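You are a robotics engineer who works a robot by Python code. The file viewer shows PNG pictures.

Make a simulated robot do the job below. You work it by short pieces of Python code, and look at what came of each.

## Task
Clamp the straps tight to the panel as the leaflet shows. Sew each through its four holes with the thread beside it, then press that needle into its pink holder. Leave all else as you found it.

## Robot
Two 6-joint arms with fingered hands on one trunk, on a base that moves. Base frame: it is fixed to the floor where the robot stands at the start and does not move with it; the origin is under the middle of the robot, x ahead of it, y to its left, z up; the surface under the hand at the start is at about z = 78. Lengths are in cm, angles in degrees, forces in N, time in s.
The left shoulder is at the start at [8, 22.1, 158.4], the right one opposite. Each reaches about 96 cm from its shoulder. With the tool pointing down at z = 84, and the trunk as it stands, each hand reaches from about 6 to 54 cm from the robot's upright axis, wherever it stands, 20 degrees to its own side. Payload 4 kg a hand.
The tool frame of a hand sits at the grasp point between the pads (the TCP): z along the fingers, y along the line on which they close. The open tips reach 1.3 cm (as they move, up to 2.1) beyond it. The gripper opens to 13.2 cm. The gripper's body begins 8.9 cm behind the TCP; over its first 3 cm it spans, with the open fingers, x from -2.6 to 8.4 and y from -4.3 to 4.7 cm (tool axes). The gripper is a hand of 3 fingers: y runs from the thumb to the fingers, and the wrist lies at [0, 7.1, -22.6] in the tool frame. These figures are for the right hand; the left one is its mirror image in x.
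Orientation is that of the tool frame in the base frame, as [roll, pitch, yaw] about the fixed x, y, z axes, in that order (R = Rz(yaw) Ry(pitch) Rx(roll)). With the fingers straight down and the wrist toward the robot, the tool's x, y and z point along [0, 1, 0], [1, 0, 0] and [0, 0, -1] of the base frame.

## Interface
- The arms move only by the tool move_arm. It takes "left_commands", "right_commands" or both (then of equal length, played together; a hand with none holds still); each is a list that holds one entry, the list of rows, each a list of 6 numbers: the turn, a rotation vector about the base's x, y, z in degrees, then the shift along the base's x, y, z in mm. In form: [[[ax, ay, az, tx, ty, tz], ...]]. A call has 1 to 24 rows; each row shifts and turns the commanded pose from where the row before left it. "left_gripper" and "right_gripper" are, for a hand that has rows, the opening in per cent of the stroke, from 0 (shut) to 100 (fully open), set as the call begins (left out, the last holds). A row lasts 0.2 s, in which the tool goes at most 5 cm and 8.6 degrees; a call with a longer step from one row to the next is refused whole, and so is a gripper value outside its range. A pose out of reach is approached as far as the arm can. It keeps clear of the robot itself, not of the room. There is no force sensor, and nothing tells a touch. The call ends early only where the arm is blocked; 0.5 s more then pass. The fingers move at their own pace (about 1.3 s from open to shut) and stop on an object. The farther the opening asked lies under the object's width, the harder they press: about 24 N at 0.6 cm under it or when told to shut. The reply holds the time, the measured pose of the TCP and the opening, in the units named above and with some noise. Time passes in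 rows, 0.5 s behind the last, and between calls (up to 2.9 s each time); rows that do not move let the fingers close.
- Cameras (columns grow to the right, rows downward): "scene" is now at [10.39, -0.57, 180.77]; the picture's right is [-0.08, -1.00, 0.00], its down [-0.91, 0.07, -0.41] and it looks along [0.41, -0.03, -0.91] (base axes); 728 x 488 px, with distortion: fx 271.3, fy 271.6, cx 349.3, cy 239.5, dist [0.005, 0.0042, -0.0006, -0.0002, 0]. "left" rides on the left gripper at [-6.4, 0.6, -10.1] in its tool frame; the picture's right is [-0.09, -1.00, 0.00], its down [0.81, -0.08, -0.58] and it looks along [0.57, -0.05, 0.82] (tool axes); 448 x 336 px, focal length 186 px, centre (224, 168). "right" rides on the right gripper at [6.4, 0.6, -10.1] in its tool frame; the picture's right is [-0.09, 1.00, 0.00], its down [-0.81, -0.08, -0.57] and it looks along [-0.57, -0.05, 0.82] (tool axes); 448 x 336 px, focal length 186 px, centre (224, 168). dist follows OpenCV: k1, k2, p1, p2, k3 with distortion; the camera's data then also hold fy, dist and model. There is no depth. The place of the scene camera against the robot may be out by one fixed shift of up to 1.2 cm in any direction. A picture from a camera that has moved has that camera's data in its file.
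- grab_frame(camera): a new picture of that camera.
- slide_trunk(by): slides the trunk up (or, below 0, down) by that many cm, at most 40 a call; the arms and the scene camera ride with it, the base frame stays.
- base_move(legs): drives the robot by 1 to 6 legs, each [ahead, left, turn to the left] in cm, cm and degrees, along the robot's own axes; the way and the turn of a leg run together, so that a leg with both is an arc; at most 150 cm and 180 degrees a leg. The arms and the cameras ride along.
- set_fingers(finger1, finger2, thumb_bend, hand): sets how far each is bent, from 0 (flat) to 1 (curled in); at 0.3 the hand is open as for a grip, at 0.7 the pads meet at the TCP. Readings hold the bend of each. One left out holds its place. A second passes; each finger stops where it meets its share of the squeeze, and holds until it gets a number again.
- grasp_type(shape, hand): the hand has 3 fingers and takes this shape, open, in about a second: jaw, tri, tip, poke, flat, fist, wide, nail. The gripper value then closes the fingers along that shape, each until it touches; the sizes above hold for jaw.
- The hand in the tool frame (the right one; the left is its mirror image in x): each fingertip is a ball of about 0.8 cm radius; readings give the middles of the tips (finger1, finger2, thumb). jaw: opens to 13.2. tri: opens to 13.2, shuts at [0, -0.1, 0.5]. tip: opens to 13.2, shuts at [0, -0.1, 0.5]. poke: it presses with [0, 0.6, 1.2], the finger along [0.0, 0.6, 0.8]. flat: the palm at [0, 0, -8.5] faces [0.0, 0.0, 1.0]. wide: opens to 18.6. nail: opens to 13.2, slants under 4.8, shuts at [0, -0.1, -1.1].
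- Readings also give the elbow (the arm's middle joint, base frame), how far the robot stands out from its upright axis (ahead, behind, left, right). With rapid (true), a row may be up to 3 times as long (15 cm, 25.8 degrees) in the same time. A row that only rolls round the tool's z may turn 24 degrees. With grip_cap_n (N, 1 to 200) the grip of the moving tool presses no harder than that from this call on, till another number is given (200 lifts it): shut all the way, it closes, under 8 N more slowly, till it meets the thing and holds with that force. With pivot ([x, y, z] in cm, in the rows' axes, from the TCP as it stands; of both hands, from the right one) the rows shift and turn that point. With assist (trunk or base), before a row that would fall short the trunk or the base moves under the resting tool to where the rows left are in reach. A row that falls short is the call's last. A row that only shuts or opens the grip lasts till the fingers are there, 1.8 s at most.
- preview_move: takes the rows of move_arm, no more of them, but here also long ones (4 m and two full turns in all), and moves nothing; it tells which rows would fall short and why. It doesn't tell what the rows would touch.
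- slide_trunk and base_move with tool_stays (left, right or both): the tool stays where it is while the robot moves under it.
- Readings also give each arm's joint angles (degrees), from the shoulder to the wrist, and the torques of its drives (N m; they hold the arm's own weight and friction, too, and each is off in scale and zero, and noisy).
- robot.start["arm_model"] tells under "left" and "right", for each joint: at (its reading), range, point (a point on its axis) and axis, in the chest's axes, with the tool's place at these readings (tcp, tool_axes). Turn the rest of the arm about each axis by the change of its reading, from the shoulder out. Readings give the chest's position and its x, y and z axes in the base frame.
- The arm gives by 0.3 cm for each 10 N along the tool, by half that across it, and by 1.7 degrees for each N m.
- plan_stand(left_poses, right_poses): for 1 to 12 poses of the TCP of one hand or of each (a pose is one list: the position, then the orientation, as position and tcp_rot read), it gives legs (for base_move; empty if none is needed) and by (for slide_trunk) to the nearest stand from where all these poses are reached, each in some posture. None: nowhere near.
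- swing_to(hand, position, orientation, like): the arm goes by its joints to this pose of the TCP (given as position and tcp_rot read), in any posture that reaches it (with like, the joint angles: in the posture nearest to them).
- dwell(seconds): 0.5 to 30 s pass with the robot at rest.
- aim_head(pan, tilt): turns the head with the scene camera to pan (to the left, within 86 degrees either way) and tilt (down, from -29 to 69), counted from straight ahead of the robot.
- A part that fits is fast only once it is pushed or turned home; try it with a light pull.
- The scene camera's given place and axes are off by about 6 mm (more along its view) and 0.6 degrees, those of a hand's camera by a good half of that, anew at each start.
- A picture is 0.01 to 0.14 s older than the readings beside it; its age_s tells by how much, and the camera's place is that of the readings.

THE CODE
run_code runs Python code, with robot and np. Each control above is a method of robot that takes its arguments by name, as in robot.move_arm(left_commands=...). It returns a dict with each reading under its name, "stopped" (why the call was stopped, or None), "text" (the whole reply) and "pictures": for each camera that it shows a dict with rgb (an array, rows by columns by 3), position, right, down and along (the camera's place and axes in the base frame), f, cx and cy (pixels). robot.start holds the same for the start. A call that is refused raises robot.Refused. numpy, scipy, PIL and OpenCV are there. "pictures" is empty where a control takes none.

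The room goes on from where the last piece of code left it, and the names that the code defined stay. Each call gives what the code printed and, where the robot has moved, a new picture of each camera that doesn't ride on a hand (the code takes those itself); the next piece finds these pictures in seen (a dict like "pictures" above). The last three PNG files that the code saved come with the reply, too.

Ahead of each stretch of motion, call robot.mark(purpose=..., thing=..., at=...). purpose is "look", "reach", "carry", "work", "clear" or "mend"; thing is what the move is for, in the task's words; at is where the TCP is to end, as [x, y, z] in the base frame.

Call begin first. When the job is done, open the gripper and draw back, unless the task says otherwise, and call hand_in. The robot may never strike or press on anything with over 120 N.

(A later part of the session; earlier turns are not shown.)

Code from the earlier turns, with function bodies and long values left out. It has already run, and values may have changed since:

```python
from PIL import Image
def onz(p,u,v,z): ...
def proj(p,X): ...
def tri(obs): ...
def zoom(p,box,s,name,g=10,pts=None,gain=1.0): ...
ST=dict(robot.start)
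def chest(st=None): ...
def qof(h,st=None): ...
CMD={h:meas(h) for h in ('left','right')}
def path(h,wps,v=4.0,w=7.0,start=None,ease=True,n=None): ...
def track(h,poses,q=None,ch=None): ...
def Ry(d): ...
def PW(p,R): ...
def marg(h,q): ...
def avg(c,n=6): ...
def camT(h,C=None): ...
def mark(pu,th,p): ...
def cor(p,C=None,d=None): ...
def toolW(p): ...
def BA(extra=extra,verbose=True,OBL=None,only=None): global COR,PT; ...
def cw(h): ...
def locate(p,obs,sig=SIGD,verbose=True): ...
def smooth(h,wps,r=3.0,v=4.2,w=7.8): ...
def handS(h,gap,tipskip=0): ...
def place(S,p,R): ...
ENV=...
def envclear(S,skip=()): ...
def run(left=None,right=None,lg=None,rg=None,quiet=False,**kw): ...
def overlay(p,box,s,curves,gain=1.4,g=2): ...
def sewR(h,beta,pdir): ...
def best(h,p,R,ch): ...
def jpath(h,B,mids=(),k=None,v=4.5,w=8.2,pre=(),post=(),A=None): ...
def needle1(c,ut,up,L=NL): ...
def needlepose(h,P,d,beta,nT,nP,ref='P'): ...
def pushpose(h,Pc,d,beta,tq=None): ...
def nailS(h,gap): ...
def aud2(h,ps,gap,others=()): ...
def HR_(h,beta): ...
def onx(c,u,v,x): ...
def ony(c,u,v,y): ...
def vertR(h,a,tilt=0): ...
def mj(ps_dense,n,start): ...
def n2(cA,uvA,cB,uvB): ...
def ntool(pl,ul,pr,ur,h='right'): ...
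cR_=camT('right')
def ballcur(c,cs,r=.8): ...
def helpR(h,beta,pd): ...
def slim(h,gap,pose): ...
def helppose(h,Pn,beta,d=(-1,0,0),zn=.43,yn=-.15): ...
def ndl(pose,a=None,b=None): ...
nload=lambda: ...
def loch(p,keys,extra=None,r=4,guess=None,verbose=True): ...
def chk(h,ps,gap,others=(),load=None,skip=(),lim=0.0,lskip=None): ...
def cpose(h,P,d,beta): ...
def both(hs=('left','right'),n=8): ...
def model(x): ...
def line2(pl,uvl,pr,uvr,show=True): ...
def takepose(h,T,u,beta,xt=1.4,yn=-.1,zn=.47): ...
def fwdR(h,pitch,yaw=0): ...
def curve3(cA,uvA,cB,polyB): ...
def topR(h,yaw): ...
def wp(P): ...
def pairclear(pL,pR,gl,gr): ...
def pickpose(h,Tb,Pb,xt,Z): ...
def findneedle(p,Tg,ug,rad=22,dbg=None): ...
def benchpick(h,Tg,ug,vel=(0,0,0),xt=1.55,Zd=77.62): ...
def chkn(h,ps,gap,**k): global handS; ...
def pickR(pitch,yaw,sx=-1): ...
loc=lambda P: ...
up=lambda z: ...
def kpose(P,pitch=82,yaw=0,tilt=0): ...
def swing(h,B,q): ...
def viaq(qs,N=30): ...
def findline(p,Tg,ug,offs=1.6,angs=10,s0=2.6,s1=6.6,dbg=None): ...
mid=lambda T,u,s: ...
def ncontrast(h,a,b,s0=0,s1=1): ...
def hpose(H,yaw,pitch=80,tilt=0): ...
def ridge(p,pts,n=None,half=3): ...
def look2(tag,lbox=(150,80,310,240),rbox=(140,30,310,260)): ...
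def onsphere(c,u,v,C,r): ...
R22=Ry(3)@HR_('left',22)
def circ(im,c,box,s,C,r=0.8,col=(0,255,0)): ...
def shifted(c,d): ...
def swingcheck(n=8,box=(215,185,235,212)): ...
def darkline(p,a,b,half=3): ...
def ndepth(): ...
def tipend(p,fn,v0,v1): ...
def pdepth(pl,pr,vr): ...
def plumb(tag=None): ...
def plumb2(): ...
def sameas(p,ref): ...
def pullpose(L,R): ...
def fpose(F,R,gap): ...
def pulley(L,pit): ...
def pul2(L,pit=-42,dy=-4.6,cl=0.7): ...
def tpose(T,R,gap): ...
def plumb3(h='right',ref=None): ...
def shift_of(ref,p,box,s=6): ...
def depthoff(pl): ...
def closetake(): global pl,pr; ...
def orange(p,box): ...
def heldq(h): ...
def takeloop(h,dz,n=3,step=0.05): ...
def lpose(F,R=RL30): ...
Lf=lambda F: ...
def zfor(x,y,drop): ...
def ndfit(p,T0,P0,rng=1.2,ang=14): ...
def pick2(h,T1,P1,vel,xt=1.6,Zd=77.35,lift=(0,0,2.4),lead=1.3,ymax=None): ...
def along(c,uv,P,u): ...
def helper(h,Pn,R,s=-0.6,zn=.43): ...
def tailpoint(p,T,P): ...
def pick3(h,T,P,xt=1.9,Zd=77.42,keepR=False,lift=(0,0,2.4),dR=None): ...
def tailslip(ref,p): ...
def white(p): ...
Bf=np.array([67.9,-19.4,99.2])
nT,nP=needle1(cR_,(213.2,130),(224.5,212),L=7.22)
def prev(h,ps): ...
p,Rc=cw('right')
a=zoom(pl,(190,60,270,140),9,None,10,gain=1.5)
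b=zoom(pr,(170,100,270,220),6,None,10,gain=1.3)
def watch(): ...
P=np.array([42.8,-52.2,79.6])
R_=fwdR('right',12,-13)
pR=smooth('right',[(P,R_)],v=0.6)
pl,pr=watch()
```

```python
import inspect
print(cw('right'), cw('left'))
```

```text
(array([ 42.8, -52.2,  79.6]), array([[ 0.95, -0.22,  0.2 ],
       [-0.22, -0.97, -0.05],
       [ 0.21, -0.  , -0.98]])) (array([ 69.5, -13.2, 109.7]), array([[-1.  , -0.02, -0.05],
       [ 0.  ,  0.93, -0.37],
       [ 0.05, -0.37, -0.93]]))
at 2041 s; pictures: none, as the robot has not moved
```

```python
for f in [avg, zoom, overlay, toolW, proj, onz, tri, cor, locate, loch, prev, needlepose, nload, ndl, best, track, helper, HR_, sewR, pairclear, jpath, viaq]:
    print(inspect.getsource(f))
ps_=avg('scene',6);pr=avg('right',6);pl=avg('left',4)
Image.fromarray(np.asarray(ps_['rgb']).astype(np.uint8)).resize((1456,976),Image.LANCZOS).save('a.png')
Image.fromarray(np.hstack([np.asarray(pl['rgb']),np.asarray(pr['rgb'])]).astype(np.uint8)).resize((1792,672),Image.LANCZOS).save('b.png')
print(hR,hL)
```

```text
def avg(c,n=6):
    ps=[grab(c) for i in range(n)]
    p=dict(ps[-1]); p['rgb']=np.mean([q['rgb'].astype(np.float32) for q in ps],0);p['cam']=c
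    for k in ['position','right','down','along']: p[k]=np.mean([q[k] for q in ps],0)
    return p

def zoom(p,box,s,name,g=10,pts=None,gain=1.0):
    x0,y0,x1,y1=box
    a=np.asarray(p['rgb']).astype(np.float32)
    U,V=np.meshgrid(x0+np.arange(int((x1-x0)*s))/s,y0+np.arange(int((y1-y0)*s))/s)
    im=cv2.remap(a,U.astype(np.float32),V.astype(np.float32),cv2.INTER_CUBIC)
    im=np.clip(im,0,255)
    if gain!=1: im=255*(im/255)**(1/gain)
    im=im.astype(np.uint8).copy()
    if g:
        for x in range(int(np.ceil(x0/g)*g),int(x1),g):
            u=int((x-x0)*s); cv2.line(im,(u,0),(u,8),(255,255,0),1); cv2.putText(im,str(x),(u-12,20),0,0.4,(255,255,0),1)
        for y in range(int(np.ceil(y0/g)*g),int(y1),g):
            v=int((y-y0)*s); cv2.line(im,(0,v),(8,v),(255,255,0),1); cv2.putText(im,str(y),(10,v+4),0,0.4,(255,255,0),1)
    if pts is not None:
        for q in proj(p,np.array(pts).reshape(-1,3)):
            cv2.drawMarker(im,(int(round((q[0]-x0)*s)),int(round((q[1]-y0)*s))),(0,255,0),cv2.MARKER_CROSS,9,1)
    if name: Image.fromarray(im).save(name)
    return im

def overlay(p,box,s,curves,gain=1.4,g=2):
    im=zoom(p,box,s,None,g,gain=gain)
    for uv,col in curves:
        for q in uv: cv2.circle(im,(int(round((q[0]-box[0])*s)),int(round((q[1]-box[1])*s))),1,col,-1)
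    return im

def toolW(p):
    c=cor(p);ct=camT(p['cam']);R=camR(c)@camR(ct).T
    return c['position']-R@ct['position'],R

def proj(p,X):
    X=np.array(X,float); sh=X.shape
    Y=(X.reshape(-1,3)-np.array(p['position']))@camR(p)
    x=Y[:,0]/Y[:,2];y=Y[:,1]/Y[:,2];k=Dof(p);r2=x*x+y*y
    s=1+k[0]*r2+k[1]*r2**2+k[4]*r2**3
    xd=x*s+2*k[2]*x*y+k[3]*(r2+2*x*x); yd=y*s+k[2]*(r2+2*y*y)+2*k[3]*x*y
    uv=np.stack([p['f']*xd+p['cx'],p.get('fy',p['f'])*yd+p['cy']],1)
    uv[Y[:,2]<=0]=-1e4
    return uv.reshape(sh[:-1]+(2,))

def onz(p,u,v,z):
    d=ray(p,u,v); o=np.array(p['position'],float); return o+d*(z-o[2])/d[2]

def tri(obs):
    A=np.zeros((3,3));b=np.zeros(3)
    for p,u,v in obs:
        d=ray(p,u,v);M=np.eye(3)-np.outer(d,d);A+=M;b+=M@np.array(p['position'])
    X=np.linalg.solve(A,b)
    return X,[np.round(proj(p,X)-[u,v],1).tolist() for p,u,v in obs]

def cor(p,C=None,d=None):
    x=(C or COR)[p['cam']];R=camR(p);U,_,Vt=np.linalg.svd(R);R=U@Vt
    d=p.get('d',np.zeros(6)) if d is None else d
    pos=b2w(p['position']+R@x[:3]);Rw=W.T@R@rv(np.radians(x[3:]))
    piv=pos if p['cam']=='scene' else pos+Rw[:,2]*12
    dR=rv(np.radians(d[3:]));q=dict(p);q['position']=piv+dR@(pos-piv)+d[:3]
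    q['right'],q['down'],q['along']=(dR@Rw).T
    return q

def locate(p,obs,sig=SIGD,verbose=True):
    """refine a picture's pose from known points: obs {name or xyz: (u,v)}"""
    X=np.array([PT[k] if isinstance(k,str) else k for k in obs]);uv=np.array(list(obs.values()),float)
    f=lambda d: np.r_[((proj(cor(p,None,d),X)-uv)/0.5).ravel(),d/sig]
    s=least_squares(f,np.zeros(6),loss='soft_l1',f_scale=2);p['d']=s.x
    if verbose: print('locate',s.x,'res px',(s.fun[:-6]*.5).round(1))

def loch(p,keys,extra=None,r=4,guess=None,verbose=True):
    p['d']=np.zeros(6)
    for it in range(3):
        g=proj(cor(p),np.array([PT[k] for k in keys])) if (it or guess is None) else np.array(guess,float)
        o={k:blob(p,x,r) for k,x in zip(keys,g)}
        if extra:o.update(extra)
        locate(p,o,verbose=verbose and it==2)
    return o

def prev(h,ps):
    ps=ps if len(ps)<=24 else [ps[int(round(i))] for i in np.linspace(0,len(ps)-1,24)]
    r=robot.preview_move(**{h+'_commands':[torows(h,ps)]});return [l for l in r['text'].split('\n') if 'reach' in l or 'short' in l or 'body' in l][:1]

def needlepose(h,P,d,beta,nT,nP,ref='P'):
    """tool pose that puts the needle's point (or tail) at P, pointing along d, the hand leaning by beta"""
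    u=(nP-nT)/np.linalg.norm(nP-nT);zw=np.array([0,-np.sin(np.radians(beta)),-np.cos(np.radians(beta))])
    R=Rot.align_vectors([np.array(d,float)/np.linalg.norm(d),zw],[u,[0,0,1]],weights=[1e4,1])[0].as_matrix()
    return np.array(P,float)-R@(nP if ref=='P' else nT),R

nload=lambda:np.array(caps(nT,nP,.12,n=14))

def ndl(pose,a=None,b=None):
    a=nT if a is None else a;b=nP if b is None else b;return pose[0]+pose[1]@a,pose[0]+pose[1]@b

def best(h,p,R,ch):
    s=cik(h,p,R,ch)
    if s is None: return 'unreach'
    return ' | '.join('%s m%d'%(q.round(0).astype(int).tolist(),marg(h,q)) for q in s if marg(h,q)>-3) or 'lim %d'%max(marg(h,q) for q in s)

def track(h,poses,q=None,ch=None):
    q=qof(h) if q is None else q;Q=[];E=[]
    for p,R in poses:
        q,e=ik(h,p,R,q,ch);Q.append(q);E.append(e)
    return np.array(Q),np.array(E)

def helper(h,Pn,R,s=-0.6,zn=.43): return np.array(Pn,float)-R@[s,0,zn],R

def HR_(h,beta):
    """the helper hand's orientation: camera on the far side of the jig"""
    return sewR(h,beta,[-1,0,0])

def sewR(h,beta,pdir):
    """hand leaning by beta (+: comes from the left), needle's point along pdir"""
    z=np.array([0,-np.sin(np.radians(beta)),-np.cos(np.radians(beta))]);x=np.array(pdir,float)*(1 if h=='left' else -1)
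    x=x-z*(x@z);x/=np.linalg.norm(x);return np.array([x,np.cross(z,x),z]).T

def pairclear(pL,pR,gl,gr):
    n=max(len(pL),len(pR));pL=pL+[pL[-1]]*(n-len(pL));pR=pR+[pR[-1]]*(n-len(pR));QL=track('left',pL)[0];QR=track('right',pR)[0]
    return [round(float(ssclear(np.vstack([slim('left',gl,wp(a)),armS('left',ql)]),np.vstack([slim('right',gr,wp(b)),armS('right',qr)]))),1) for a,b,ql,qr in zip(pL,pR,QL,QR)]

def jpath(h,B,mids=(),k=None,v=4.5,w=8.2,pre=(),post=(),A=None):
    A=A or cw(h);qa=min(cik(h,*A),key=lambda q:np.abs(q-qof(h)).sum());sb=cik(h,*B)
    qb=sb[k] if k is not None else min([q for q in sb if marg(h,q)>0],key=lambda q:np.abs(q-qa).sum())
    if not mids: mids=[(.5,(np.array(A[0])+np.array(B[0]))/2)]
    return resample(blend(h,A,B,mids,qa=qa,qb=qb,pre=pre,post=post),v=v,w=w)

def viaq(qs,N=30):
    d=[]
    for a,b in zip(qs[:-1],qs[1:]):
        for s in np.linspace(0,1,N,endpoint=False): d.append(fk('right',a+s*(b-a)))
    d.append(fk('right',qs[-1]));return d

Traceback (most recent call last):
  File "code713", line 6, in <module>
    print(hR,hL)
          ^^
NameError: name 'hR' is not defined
at 2044 s; pictures: a.png, b.png
```

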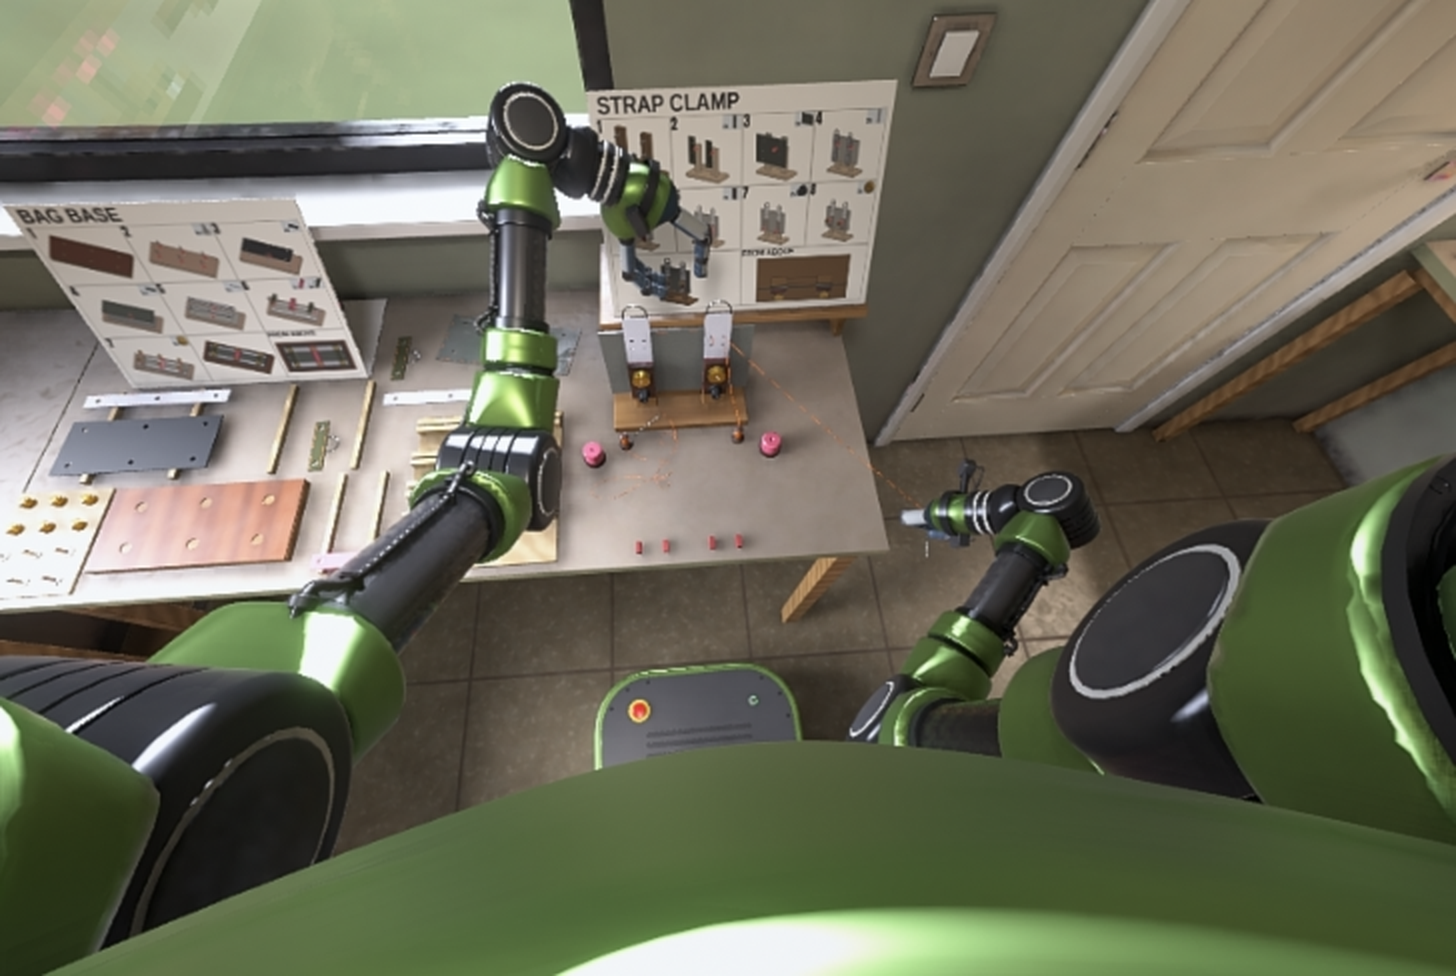

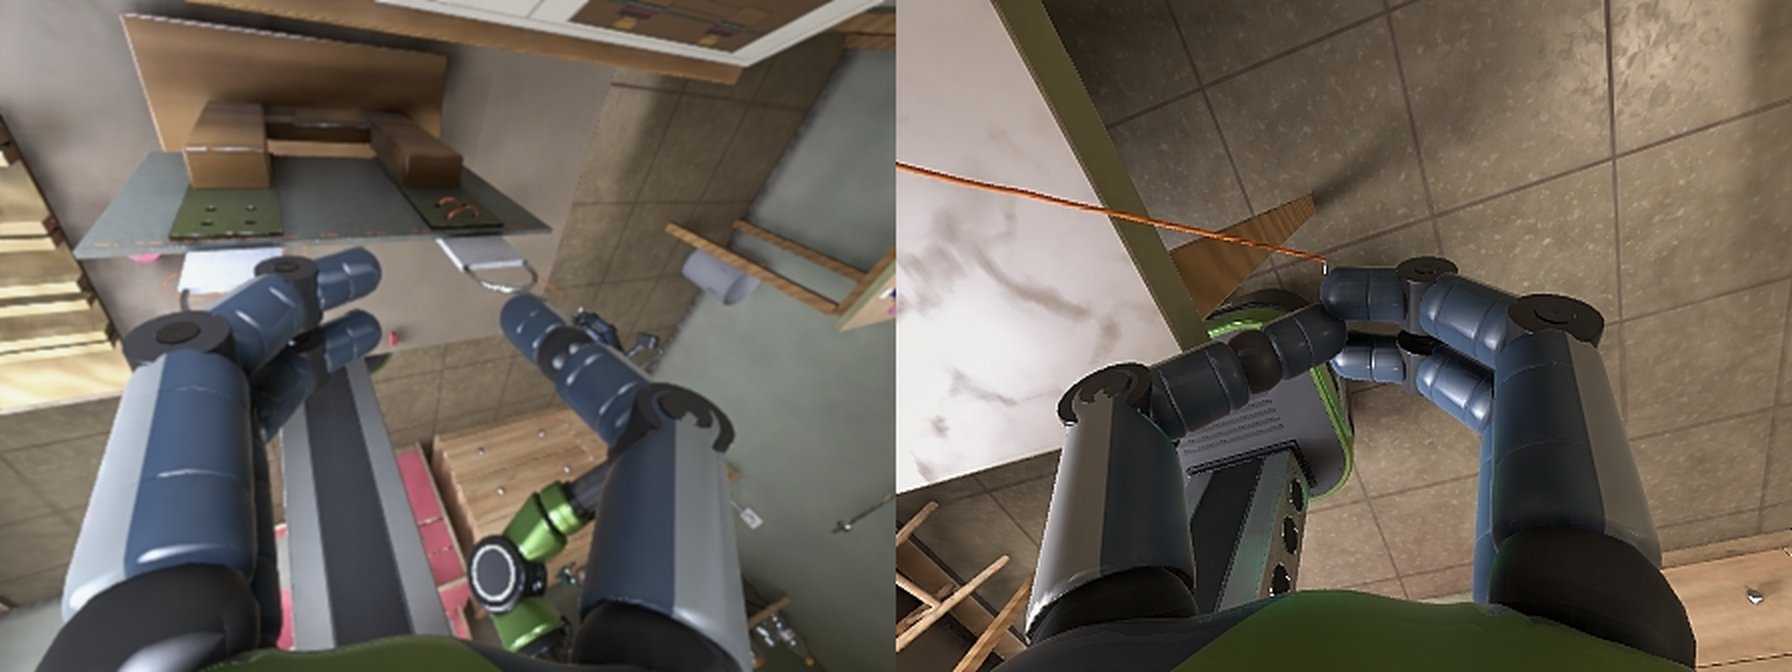

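```python
print([k for k in PT])
print(nT,nP)
a=zoom(pr,(190,110,260,225),6.5,None,10,gain=1.5)
b=zoom(ps_,(290,140,410,260),6.23,None,10,gain=1.1)
Image.fromarray(np.hstack([a[:747],b[:747]])).save('a.png')
print(proj(cR_,np.array([nT,nP])))
print(ENV.keys() if hasattr(ENV,'keys') else type(ENV))
```

```text
['JBL', 'JFL', 'JFR', 'LlB', 'LlT', 'LpBR', 'LpFL', 'LpFR', 'LuB', 'LuT', 'RlB', 'RlT', 'RpBL', 'RpBR', 'RpF0', 'RpFL', 'RpFR', 'RuB', 'RuT', 'b1TL', 'b1TR', 'b1u', 'b2TL', 'b2u', 'c1', 'c2', 'g1TL', 'g1TR', 'g1a', 'g1b', 'g1c', 'g1d', 'g1u', 'g2TL', 'g2TR', 'g2a', 'g2b', 'g2c', 'g2d', 'g2u', 'hL', 'hR', 'n1', 'n2', 'pTL', 'pTR', 'pa', 'pb', 'pc', 'pd', 'r1TR', 'r2TL', 'r2TR', 'r2u', 'rackFL', 'railB', 'railF', 'railFR', 's9BR', 's9TL', 's9TR', 's9a', 's9b', 's9c', 's9d', 's9l', 's9u', 'w1TL', 'w1TR', 'w1a', 'w1b', 'w1c', 'w1d', 'w1u', 'w2TL', 'w2TR', 'sRc', 'sRd', 'sLc', 'sLd', 'sRa', 'sRb', 'sLa', 'sLb', 'LpBL', 'bRa', 'bRb', 'bRc', 'bRd', 'RpF_L', 'RpF_R', 'RpB_L', 'RpB_R', 'RsL', 'RsR', 'bLa', 'bLb', 'bLc', 'bLd', 'LsL', 'LsR', 'LpF_L', 'LpF_R', 'LpB_L', 'LpB_R']
[ 1.91 -0.29 -0.36] [-5.31 -0.27 -0.36]
[[213.2 130. ]
 [224.5 212. ]]
dict_keys(['table', 'jigbase', 'postL', 'postR', 'bar', 'pinLu', 'pinLl', 'pinRu', 'pinRl', 'holdL', 'holdR', 'bobL', 'bobR', 'shelf', 'rack', 'rails', 'stripL', 'stripR', 'panelJ', 'strapR', 'strapL', 'stackL', 'stackR', 'capL', 'capR', 'nutR', 'nutL', 'ring1R', 'ring2R', 'ring1L', 'ring2L', 'shelfleg'])
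at 2044 s; pictures: a.png
```

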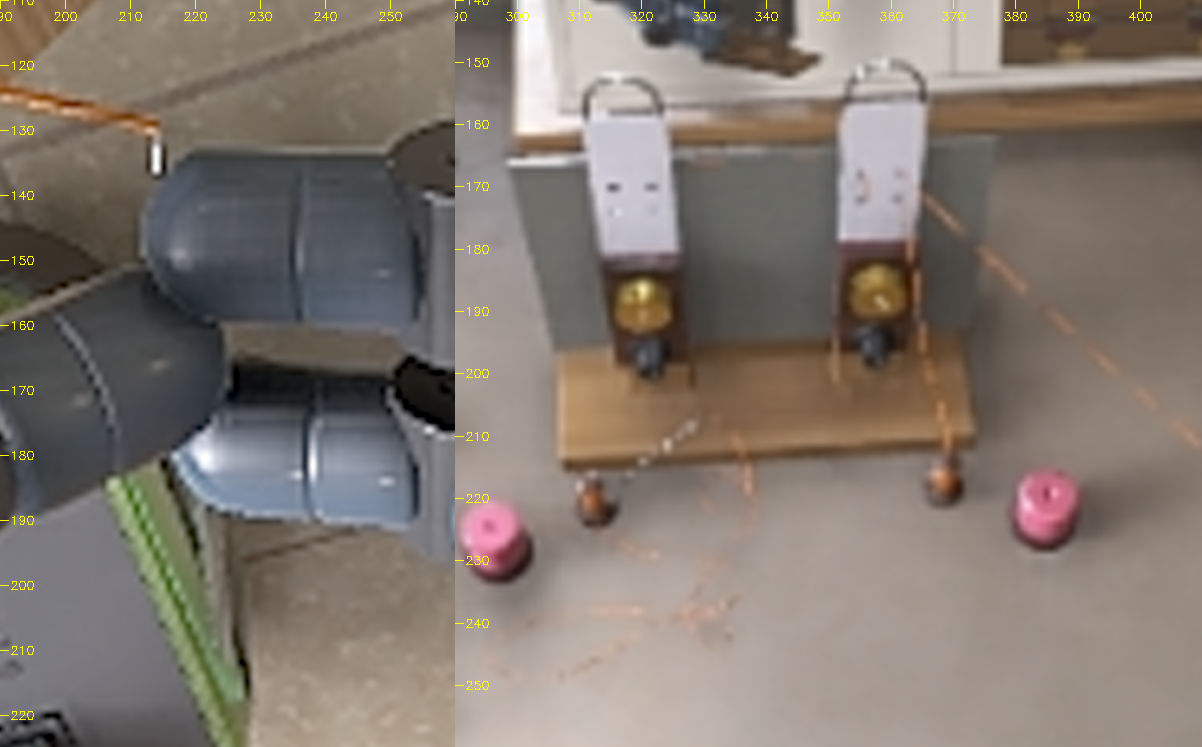

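```python
hR=np.array(PT['hR']);hL=np.array(PT['hL']);print(hR,hL,ENV['holdR'],qof('right').round(0))
T_,P_=needle1(cR_,(213.6,130),(226.3,214),L=7.22);print(T_,P_)
for a in (10,30,50,70,90):
    for tz in (87,84):
        p=np.array([59.6,-28,tz]);R=vertR('right',a)
        print(a,tz,best('right',p,R,chest()),envclear(place(nailS('right',0),p,R),skip=('holdR',)))
```

```text
[ 59.63 -27.98  81.42] [59.85  2.96 81.26] ((58, -29.8, 78), (61.4, -26.4, 81.4)) [  46.   -8.  102.   40. -104.   60.]
[ 2.06 -0.22 -0.71] [-5.15 -0.12 -0.71]
10 87 unreach (np.float64(4.694365988330423), 'table')
10 84 unreach (np.float64(2.49825606223341), 'table')
30 87 [23, 20, 40, 73, -117, -34] m-2 | [23, 20, 40, -107, 117, 146] m-2 (np.float64(4.482217117655347), 'table')
30 84 unreach (np.float64(2.2181132120427414), 'table')
50 87 [22, 4, 63, 85, -101, -24] m14 | [22, 4, 63, -95, 101, 156] m14 (np.float64(3.1533749974881298), 'table')
50 84 [22, 7, 53, 84, -100, -31] m14 | [22, 7, 53, -96, 100, 149] m14 (np.float64(0.310684662210968), 'table')
70 87 [16, -8, 76, 96, -77, -23] m38 | [16, -8, 76, -84, 77, 157] m15 (np.float64(2.9000000000000004), 'table')
70 84 [16, -5, 67, 97, -77, -29] m37 | [16, -5, 67, -83, 77, 151] m21 (np.float64(-0.09999999999999964), 'table')
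90 87 [2, -15, 82, 114, -46, -33] m49 | [2, -15, 82, -66, 46, 147] m25 (np.float64(3.2447434629820764), 'table')
90 84 [2, -13, 74, 119, -49, -40] m45 | [2, -13, 74, -61, 49, 140] m31 (np.float64(0.4537115073973128), 'table')
at 2044 s; pictures: none, as the robot has not moved
```

```python
ps_=avg('scene',16);c=cor(ps_)
Image.fromarray(zoom(ps_,(295,190,365,255),14,None,5,gain=1.0)).save('a.png')
for uv in [(329.3,208),(318,216.3),(314,219),(334,209),(337,217)]:
    print(uv,onz(c,*uv,79.8),onz(c,*uv,78.1))
print(proj(c,np.array([hR,hL,PT['JFL'],PT['JFR']])),PT['JFL'],PT['JFR'])
```

```text
(329.3, 208) [66.42 -8.74 79.8 ] [67.47 -8.67 78.1 ]
(318, 216.3) [63.28 -4.62 79.8 ] [64.26 -4.46 78.1 ]
(314, 219) [62.28 -3.19 79.8 ] [63.24 -3.01 78.1 ]
(334, 209) [ 65.89 -10.41  79.8 ] [ 66.93 -10.37  78.1 ]
(337, 217) [ 62.54 -11.32  79.8 ] [ 63.51 -11.3   78.1 ]
[[385.37 219.17]
 [295.63 224.19]
 [306.93 213.64]
 [373.55 209.77]] [64.82 -0.67 79.46] [ 64.71 -24.56  79.65]
at 2048 s; pictures: a.png
```

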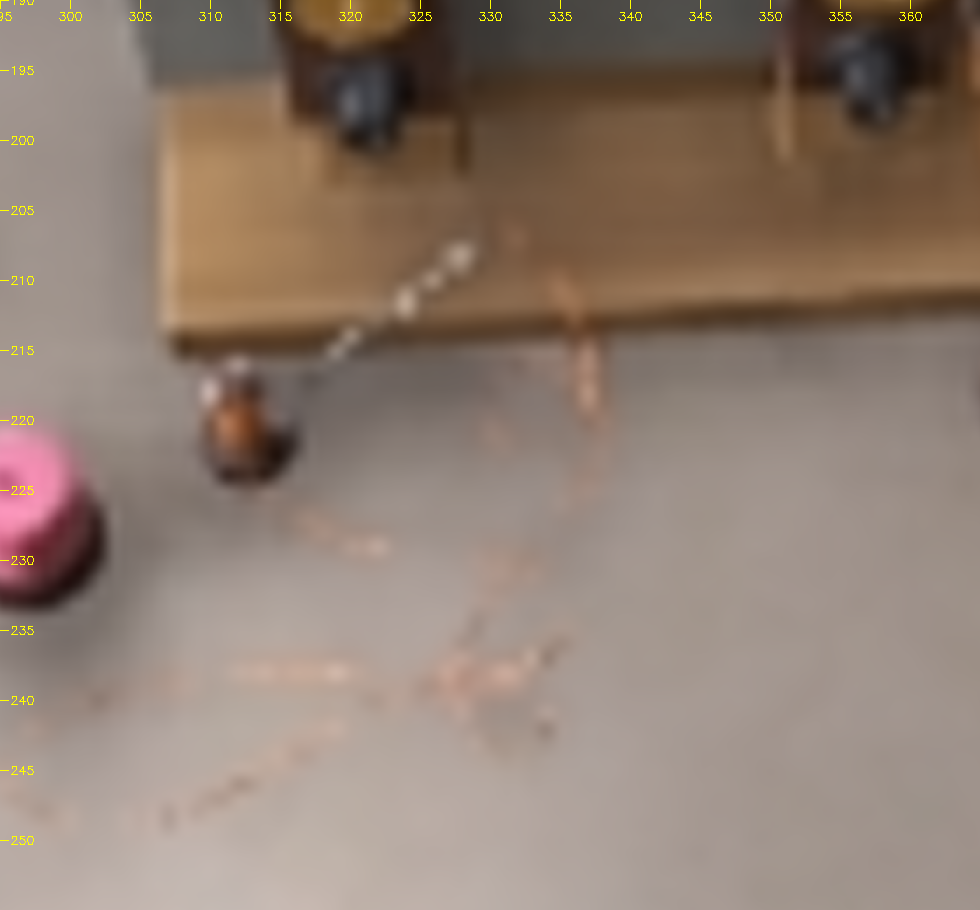

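```python
def camat(h,pose):
    ct=camT(h);p,R=pose;q=dict(ct);q['position']=p+R@ct['position']
    for k in ('right','down','along'): q[k]=R@np.array(ct[k])
    return q
NLp=np.array([[67,-9.3,79.8],[63,-4.2,79.8]])
for pos,pi,ya in [((57,-11,91),55,-45),((57,-12,90),60,-50),((57,-12,90),60,-35),((58,-12,90),65,-55)]:
    G=(np.array(pos,float),fwdR('left',pi,ya))
    print(pos,pi,ya,best('left',*G,chest()),proj(camat('left',G),np.vstack([hR,hR+[0,0,6],NLp])).round(0).tolist(),envclear(place(handS('left',4),*G)))
print(qof('left').round(0))
Ra=vertR('right',75)
GR=(hR+[0,0,2.2]-Ra@nP,Ra);print(GR[0])
pR=smooth('right',[((45,-48,86),fwdR('right',25,-5)),((54,-34,91.5),fwdR('right',75,12)),GR],r=5)
print(chkn('right',pR,0,load=nload()),prev('right',pR))
```

```text
(57, -11, 91) 55 -45 [-5, -3, 100, 64, -90, 32] m24 | [-5, -3, 100, -116, 90, -148] m23 [[293.0, 101.0], [316.0, 64.0], [154.0, 145.0], [137.0, 194.0]] (np.float64(4.695994661582409), 'nutL')
(57, -12, 90) 60 -50 [-4, -1, 94, 68, -92, 22] m22 | [-4, -1, 94, -112, 92, -158] m14 [[280.0, 104.0], [299.0, 65.0], [139.0, 160.0], [123.0, 213.0]] (np.float64(4.650986110599147), 'nutL')
(57, -12, 90) 60 -35 [-9, -8, 101, 66, -74, 30] m41 | [-9, -8, 101, -114, 74, -150] m22 [[305.0, 121.0], [332.0, 85.0], [155.0, 145.0], [127.0, 190.0]] (np.float64(5.378966041171878), 'nutL')
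(58, -12, 90) 65 -55 [-2, 2, 87, 71, -96, 13] m18 | [-2, 2, 87, -109, 96, -167] m5 [[274.0, 114.0], [291.0, 76.0], [139.0, 179.0], [126.0, 236.0]] (np.float64(3.513348499056203), 'nutL')
[ -9.  39.  82.  63. -99. 123.]
[ 60.05 -28.15  88.93]
right 12 rows env (np.float64(3.93), 'table', array([ 43.1, -51.7,  80.4])) other 9.0 load (np.float64(2.1), 'holdR', array([ 60.1, -28.2,  88.9])) margin 10 err 0.00
True ['every row is in reach']
at 2051 s; pictures: scene
```

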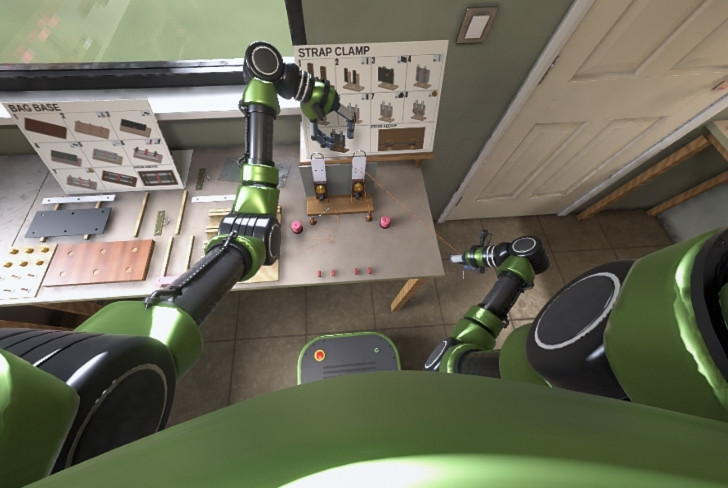

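```python
for pos,pi,ya in [((55,-11,90),45,-25),((55,-11,90),50,-35),((54,-11,89),45,-35),((54,-12,89),40,-40)]:
    G=(np.array(pos,float),fwdR('left',pi,ya))
    print(pos,pi,ya,best('left',*G,chest()),proj(camat('left',G),np.vstack([hR,hR+[0,0,6],NLp])).round(0).tolist(),envclear(place(handS('left',4),*G)))
GL=(np.array([54,-11,89.]),fwdR('left',45,-35))
pL=smooth('left',[((62,-12,111),Ry(-12)@R22),((56,-11,101),fwdR('left',30,-18)),GL],r=5)
print(chk('left',pL,4),prev('left',pL))
pR=smooth('right',[((46.5,-49.5,87),fwdR('right',28,-3)),((57,-37,93),fwdR('right',75,12)),GR],r=5)
print(chkn('right',pR,0,load=nload()),prev('right',pR))
print([round(float(np.linalg.norm(ndl(wp(x))[0]-PT['sRb'])),1) for x in [CMD['right']]+pR])
print(pairclear(pL,pR,4,0))
```

```text
(55, -11, 90) 45 -25 [-14, -10, 110, 51, -73, 58] m37 | [-14, -10, 110, -129, 73, -122] m34 [[330.0, 94.0], [370.0, 58.0], [169.0, 94.0], [139.0, 136.0]] (np.float64(7.296920087307838), 'nutL')
(55, -11, 90) 50 -35 [-9, -8, 106, 58, -80, 43] m34 | [-9, -8, 106, -122, 80, -137] m34 [[308.0, 88.0], [338.0, 48.0], [155.0, 112.0], [131.0, 157.0]] (np.float64(7.061744570915594), 'nutL')
(54, -11, 89) 45 -35 [-11, -8, 107, 55, -83, 48] m32 | [-11, -8, 107, -125, 83, -132] m32 [[312.0, 65.0], [348.0, 17.0], [148.0, 91.0], [124.0, 139.0]] (np.float64(7.899550153544266), 'capL')
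(54, -12, 89) 40 -40 [-12, -4, 105, 53, -90, 51] m25 | [-12, -4, 105, -127, 90, -129] m25 [[301.0, 48.0], [335.0, -4.0], [131.0, 92.0], [112.0, 145.0]] (np.float64(7.71823838575351), 'nutL')
left 10 rows env (np.float64(1.43), 'ring2L', array([ 68.6, -13. , 109.9])) other 9.0 load (9, '') margin 15 err 0.00
True ['every row is in reach']
right 12 rows env (np.float64(4.05), 'table', array([ 43.2, -51.9,  80.4])) other 9.0 load (np.float64(2.1), 'holdR', array([ 60.1, -28.2,  88.9])) margin 9 err 0.01
True ['every row is in reach']
[44.5, 43.0, 40.1, 37.3, 34.6, 31.9, 29.2, 26.6, 24.0, 21.2, 18.0, 15.5, 14.5]
[30.9, 30.8, 30.5, 30.0, 29.4, 26.0, 22.5, 19.8, 17.8, 15.1, 11.7, 10.2]
at 2054 s; pictures: scene
```

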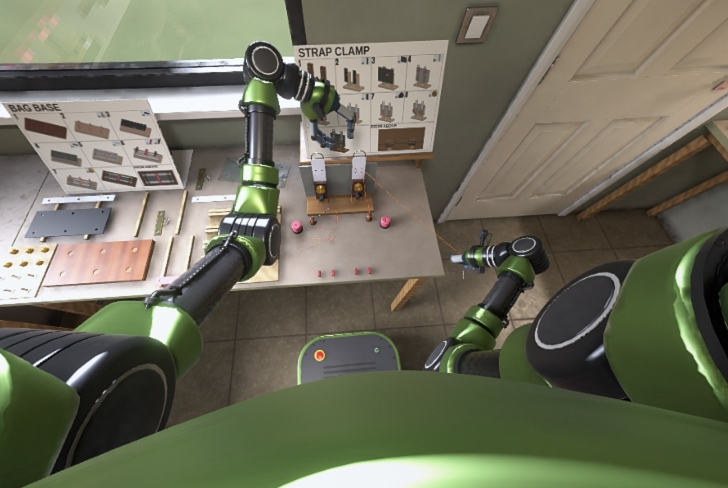

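```python
GL=(np.array([55,-12,89.]),fwdR('left',48,-33))
pL=smooth('left',[((62,-12,111),Ry(-12)@R22),((56,-11,101),fwdR('left',30,-18)),GL],r=5)
pR=smooth('right',[((46.5,-49.5,87),fwdR('right',28,-3)),((57,-37,93),fwdR('right',75,12)),GR],r=5,v=3.2,w=6.5)
assert chk('left',pL,4) and chkn('right',pR,0,load=nload()) and min(pairclear(pL,pR,4,0))>3
mark('carry','right needle to its pink holder',GR[0])
run(left=pL,right=pR)
pl,pr=avg('left',8),avg('right',8)
Image.fromarray(np.hstack([zoom(pl,(0,0,448,336),2,None,20),zoom(pr,(0,0,448,336),2,None,20)])).save('b.png')
```

```text
left 10 rows env (np.float64(1.44), 'ring2L', array([ 68.5, -13. , 109.9])) other 9.0 load (9, '') margin 15 err 0.01
right 15 rows env (np.float64(3.97), 'table', array([ 43.1, -52. ,  80.2])) other 9.0 load (np.float64(2.1), 'holdR', array([ 60.1, -28.2,  88.9])) margin 9 err 0.00
t 2058.3
left W [ 55.09 -12.11  88.89] err [ 0.09 -0.11 -0.11] rot err [ 0.18  0.11 -0.04] gap 3.98 q [-12.5  -8.5 106.1  55.8 -76.9  47.2]
right W [ 60.03 -28.19  88.68] err [-0.02 -0.03 -0.25] rot err [ 0.04 -0.03 -0.37] gap 0.0 q [ 13.7 -11.8  82.8  98.  -68.8 -20.6]
at 2059 s; pictures: scene, b.png
```

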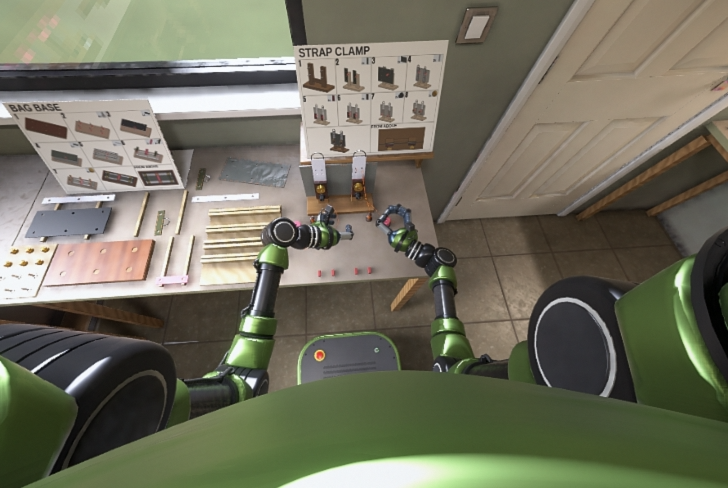

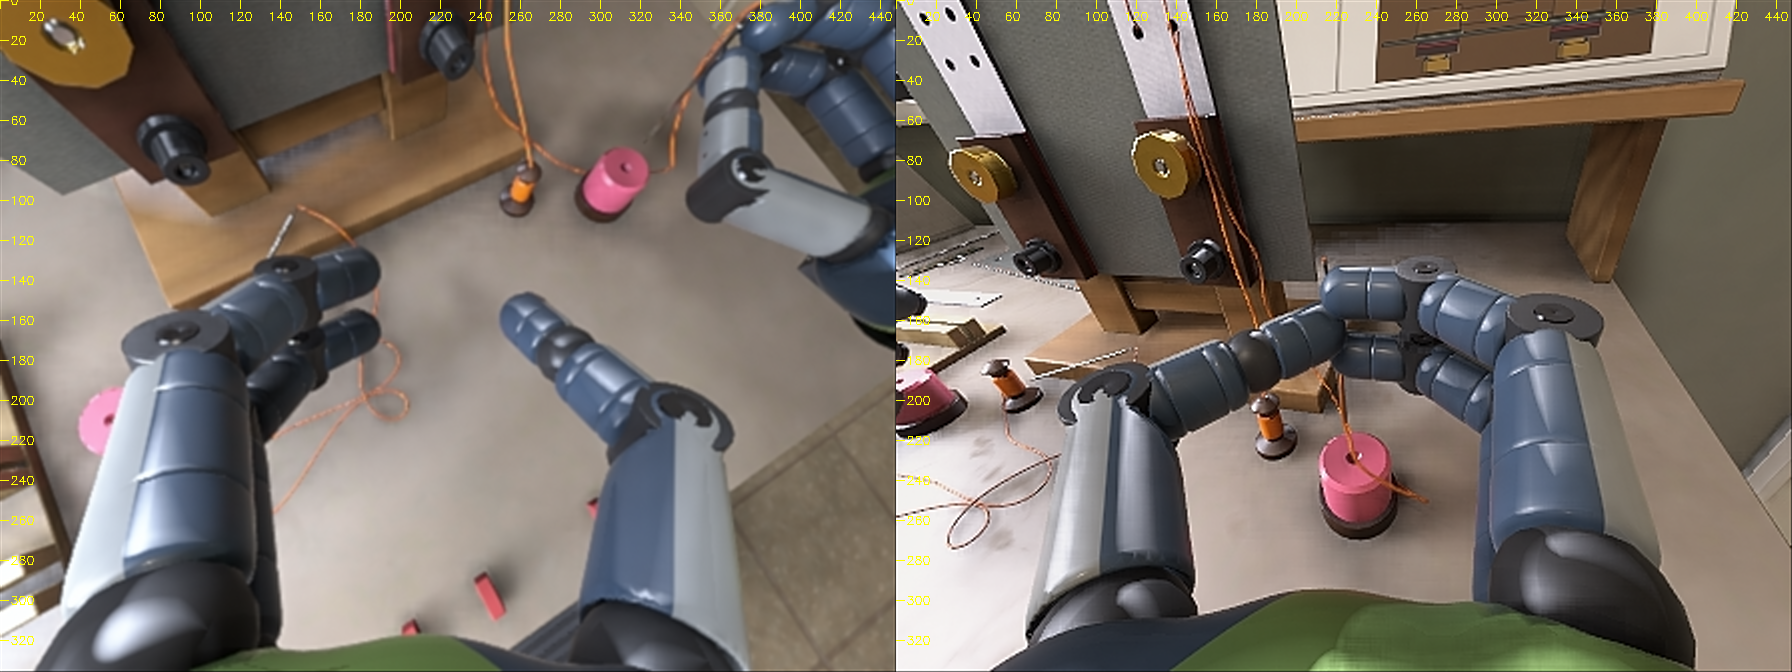

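```python
pl,pr=avg('left',12),avg('right',12)
Image.fromarray(np.hstack([zoom(pl,(285,25,365,115),10,None,5,gain=1.3),zoom(pr,(195,165,275,255),10,None,5,gain=1.3)])).save('b.png')
for p in (pl,pr):
    print(proj(cor(p),np.array([hR,*ndl(toolW(pr))])).round(1).tolist())
```

```text
[[311.6, 84.2], [376.9, 3.9], [321.0, 72.9]]
[[226.3, 226.7], [213.2, 130.0], [224.5, 212.0]]
at 2062 s; pictures: b.png
```

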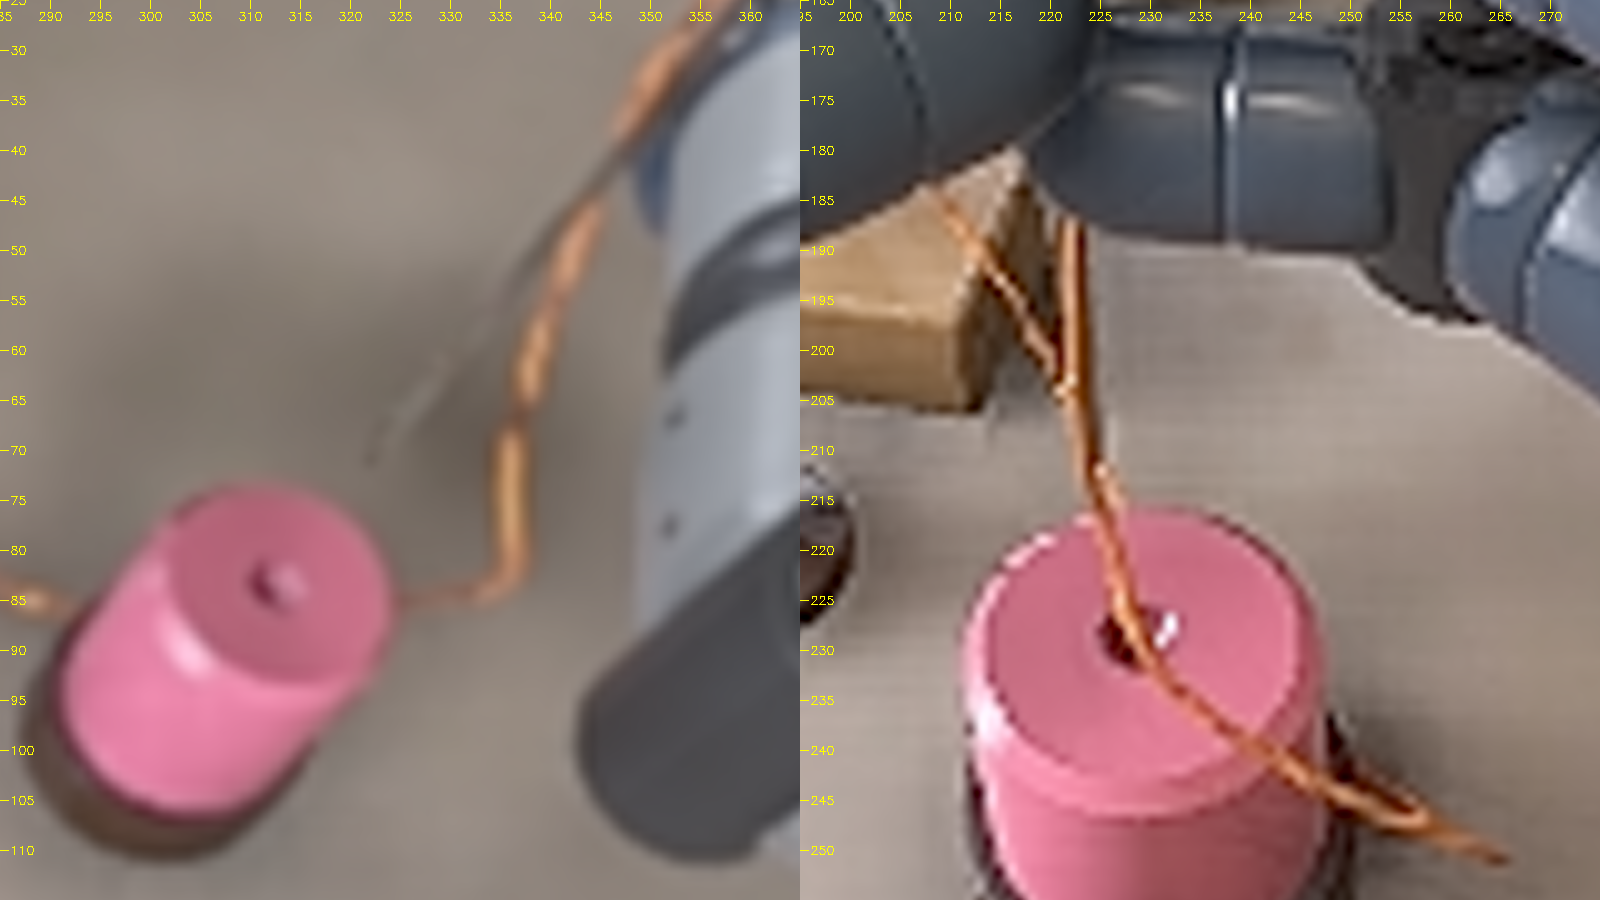

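```python
cl,cr=cor(pl),cor(pr)
H,e=tri([(cl,312.7,83.3),(cr,229,228.6)]);print(H,e)
Pn,e=tri([(cl,321.9,71.7),(cr,225.6,213)]);print(Pn,e)
t,R=toolW(pr);print('tool',R.T@(Pn-t),t)
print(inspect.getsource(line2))
print(line2(cl,(321.9,71.7),(345,42.5),cr,(225.6,213),(213.6,130.5)))
```

```text
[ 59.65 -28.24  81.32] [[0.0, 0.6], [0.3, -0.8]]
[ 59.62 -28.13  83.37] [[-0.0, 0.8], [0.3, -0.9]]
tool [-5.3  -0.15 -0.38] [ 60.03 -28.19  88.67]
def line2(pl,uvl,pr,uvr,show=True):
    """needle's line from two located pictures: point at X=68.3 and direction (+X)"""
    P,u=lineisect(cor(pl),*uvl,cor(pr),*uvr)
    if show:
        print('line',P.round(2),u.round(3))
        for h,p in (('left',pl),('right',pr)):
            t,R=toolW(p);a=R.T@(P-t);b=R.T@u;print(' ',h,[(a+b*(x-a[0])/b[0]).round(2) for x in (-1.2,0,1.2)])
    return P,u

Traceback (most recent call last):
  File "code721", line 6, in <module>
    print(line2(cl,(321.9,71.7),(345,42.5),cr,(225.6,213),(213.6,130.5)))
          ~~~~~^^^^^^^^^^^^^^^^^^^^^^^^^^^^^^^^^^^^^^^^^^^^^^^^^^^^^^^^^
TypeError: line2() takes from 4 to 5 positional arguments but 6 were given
at 2062 s; pictures: none, as the robot has not moved
```

```python
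nP=np.array([-5.3,-.15,-.38]);nT=np.array([1.91,-.24,-.36])
p0,R0=cw('right');G=(p0+[.03,-.10,-1.8],R0)
mark('work','right needle into its pink holder',p0+[0,-.1,-4])
run(right=path('right',[PW(*G)],v=.8))
pl,pr=avg('left',10),avg('right',10)
Image.fromarray(np.hstack([zoom(pl,(290,45,350,105),13,None,5,gain=1.3),zoom(pr,(195,180,255,240),13,None,5,gain=1.3)])).save('b.png')
```

```text
t 2063.2
right W [ 60.03 -28.35  87.03] err [-0.05 -0.09 -0.1 ] rot err [ 0.08  0.03 -0.37] gap 0.0 q [ 14.  -10.4  78.2  99.1 -69.6 -23.9]
at 2064 s; pictures: scene, b.png
```

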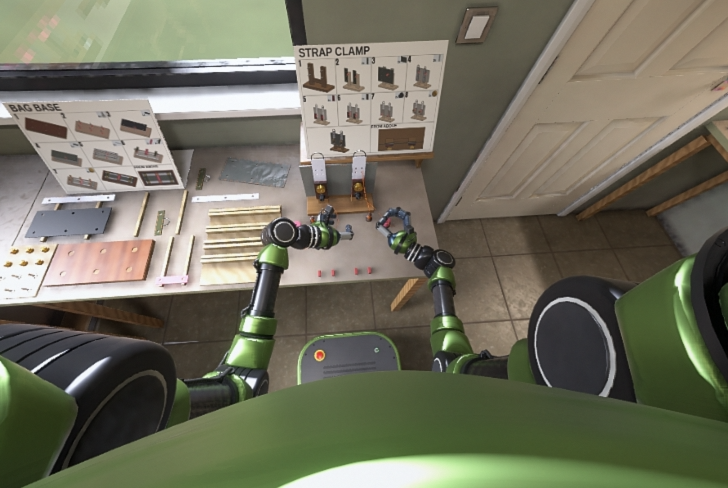

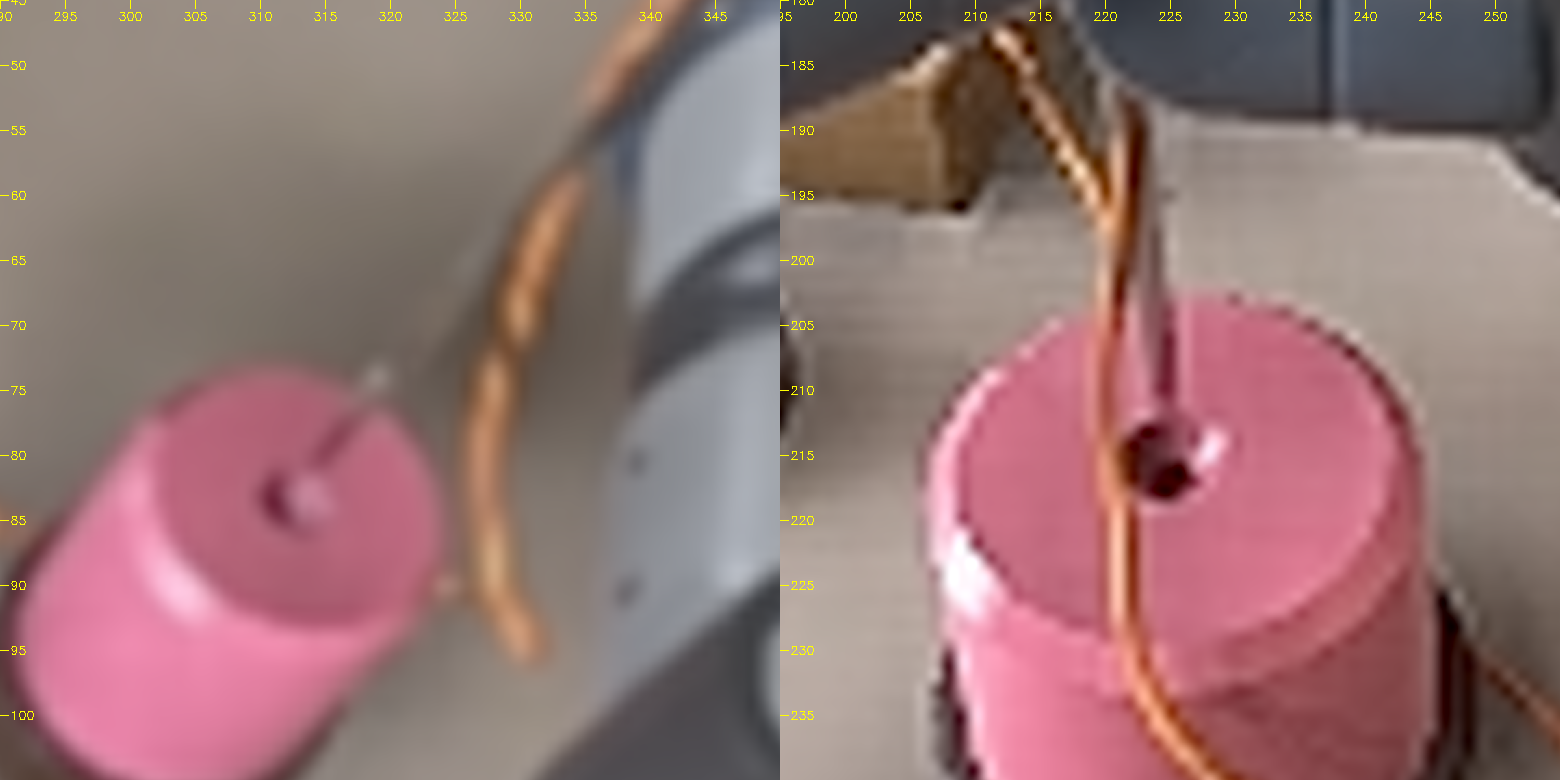

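```python
p0,R0=cw('right');G=(p0+[0,0.0,-2.25],R0)
ps=path('right',[PW(*G)],v=.5);assert chkn('right',ps,0,skip=('holdR',))
run(right=ps)
pl,pr=avg('left',10),avg('right',10)
Image.fromarray(np.hstack([zoom(pl,(280,10,390,120),7,None,10,gain=1.3),zoom(pr,(170,110,280,220),7,None,10,gain=1.3)])).save('b.png');print(ST['right_fingertips'],ST['right_bend'])
```

```text
right 6 rows env (np.float64(0.78), 'table', array([ 60.1, -28.3,  84.9])) other 9.0 load (9, '') margin 44 err 0.01
t 2068.1
right W [ 60.06 -28.29  84.69] err [-0.03 -0.03 -0.19] rot err [ 0.16  0.11 -0.2 ] gap 0.0 q [ 14.   -8.5  72.  100.6 -70.4 -28.4]
[[1.26, 0.45, -1.06], [-1.25, 0.37, -1.01], [0.02, -0.57, -1.3]] [0.76, 0.76, 0.6]
at 2069 s; pictures: scene, b.png
```

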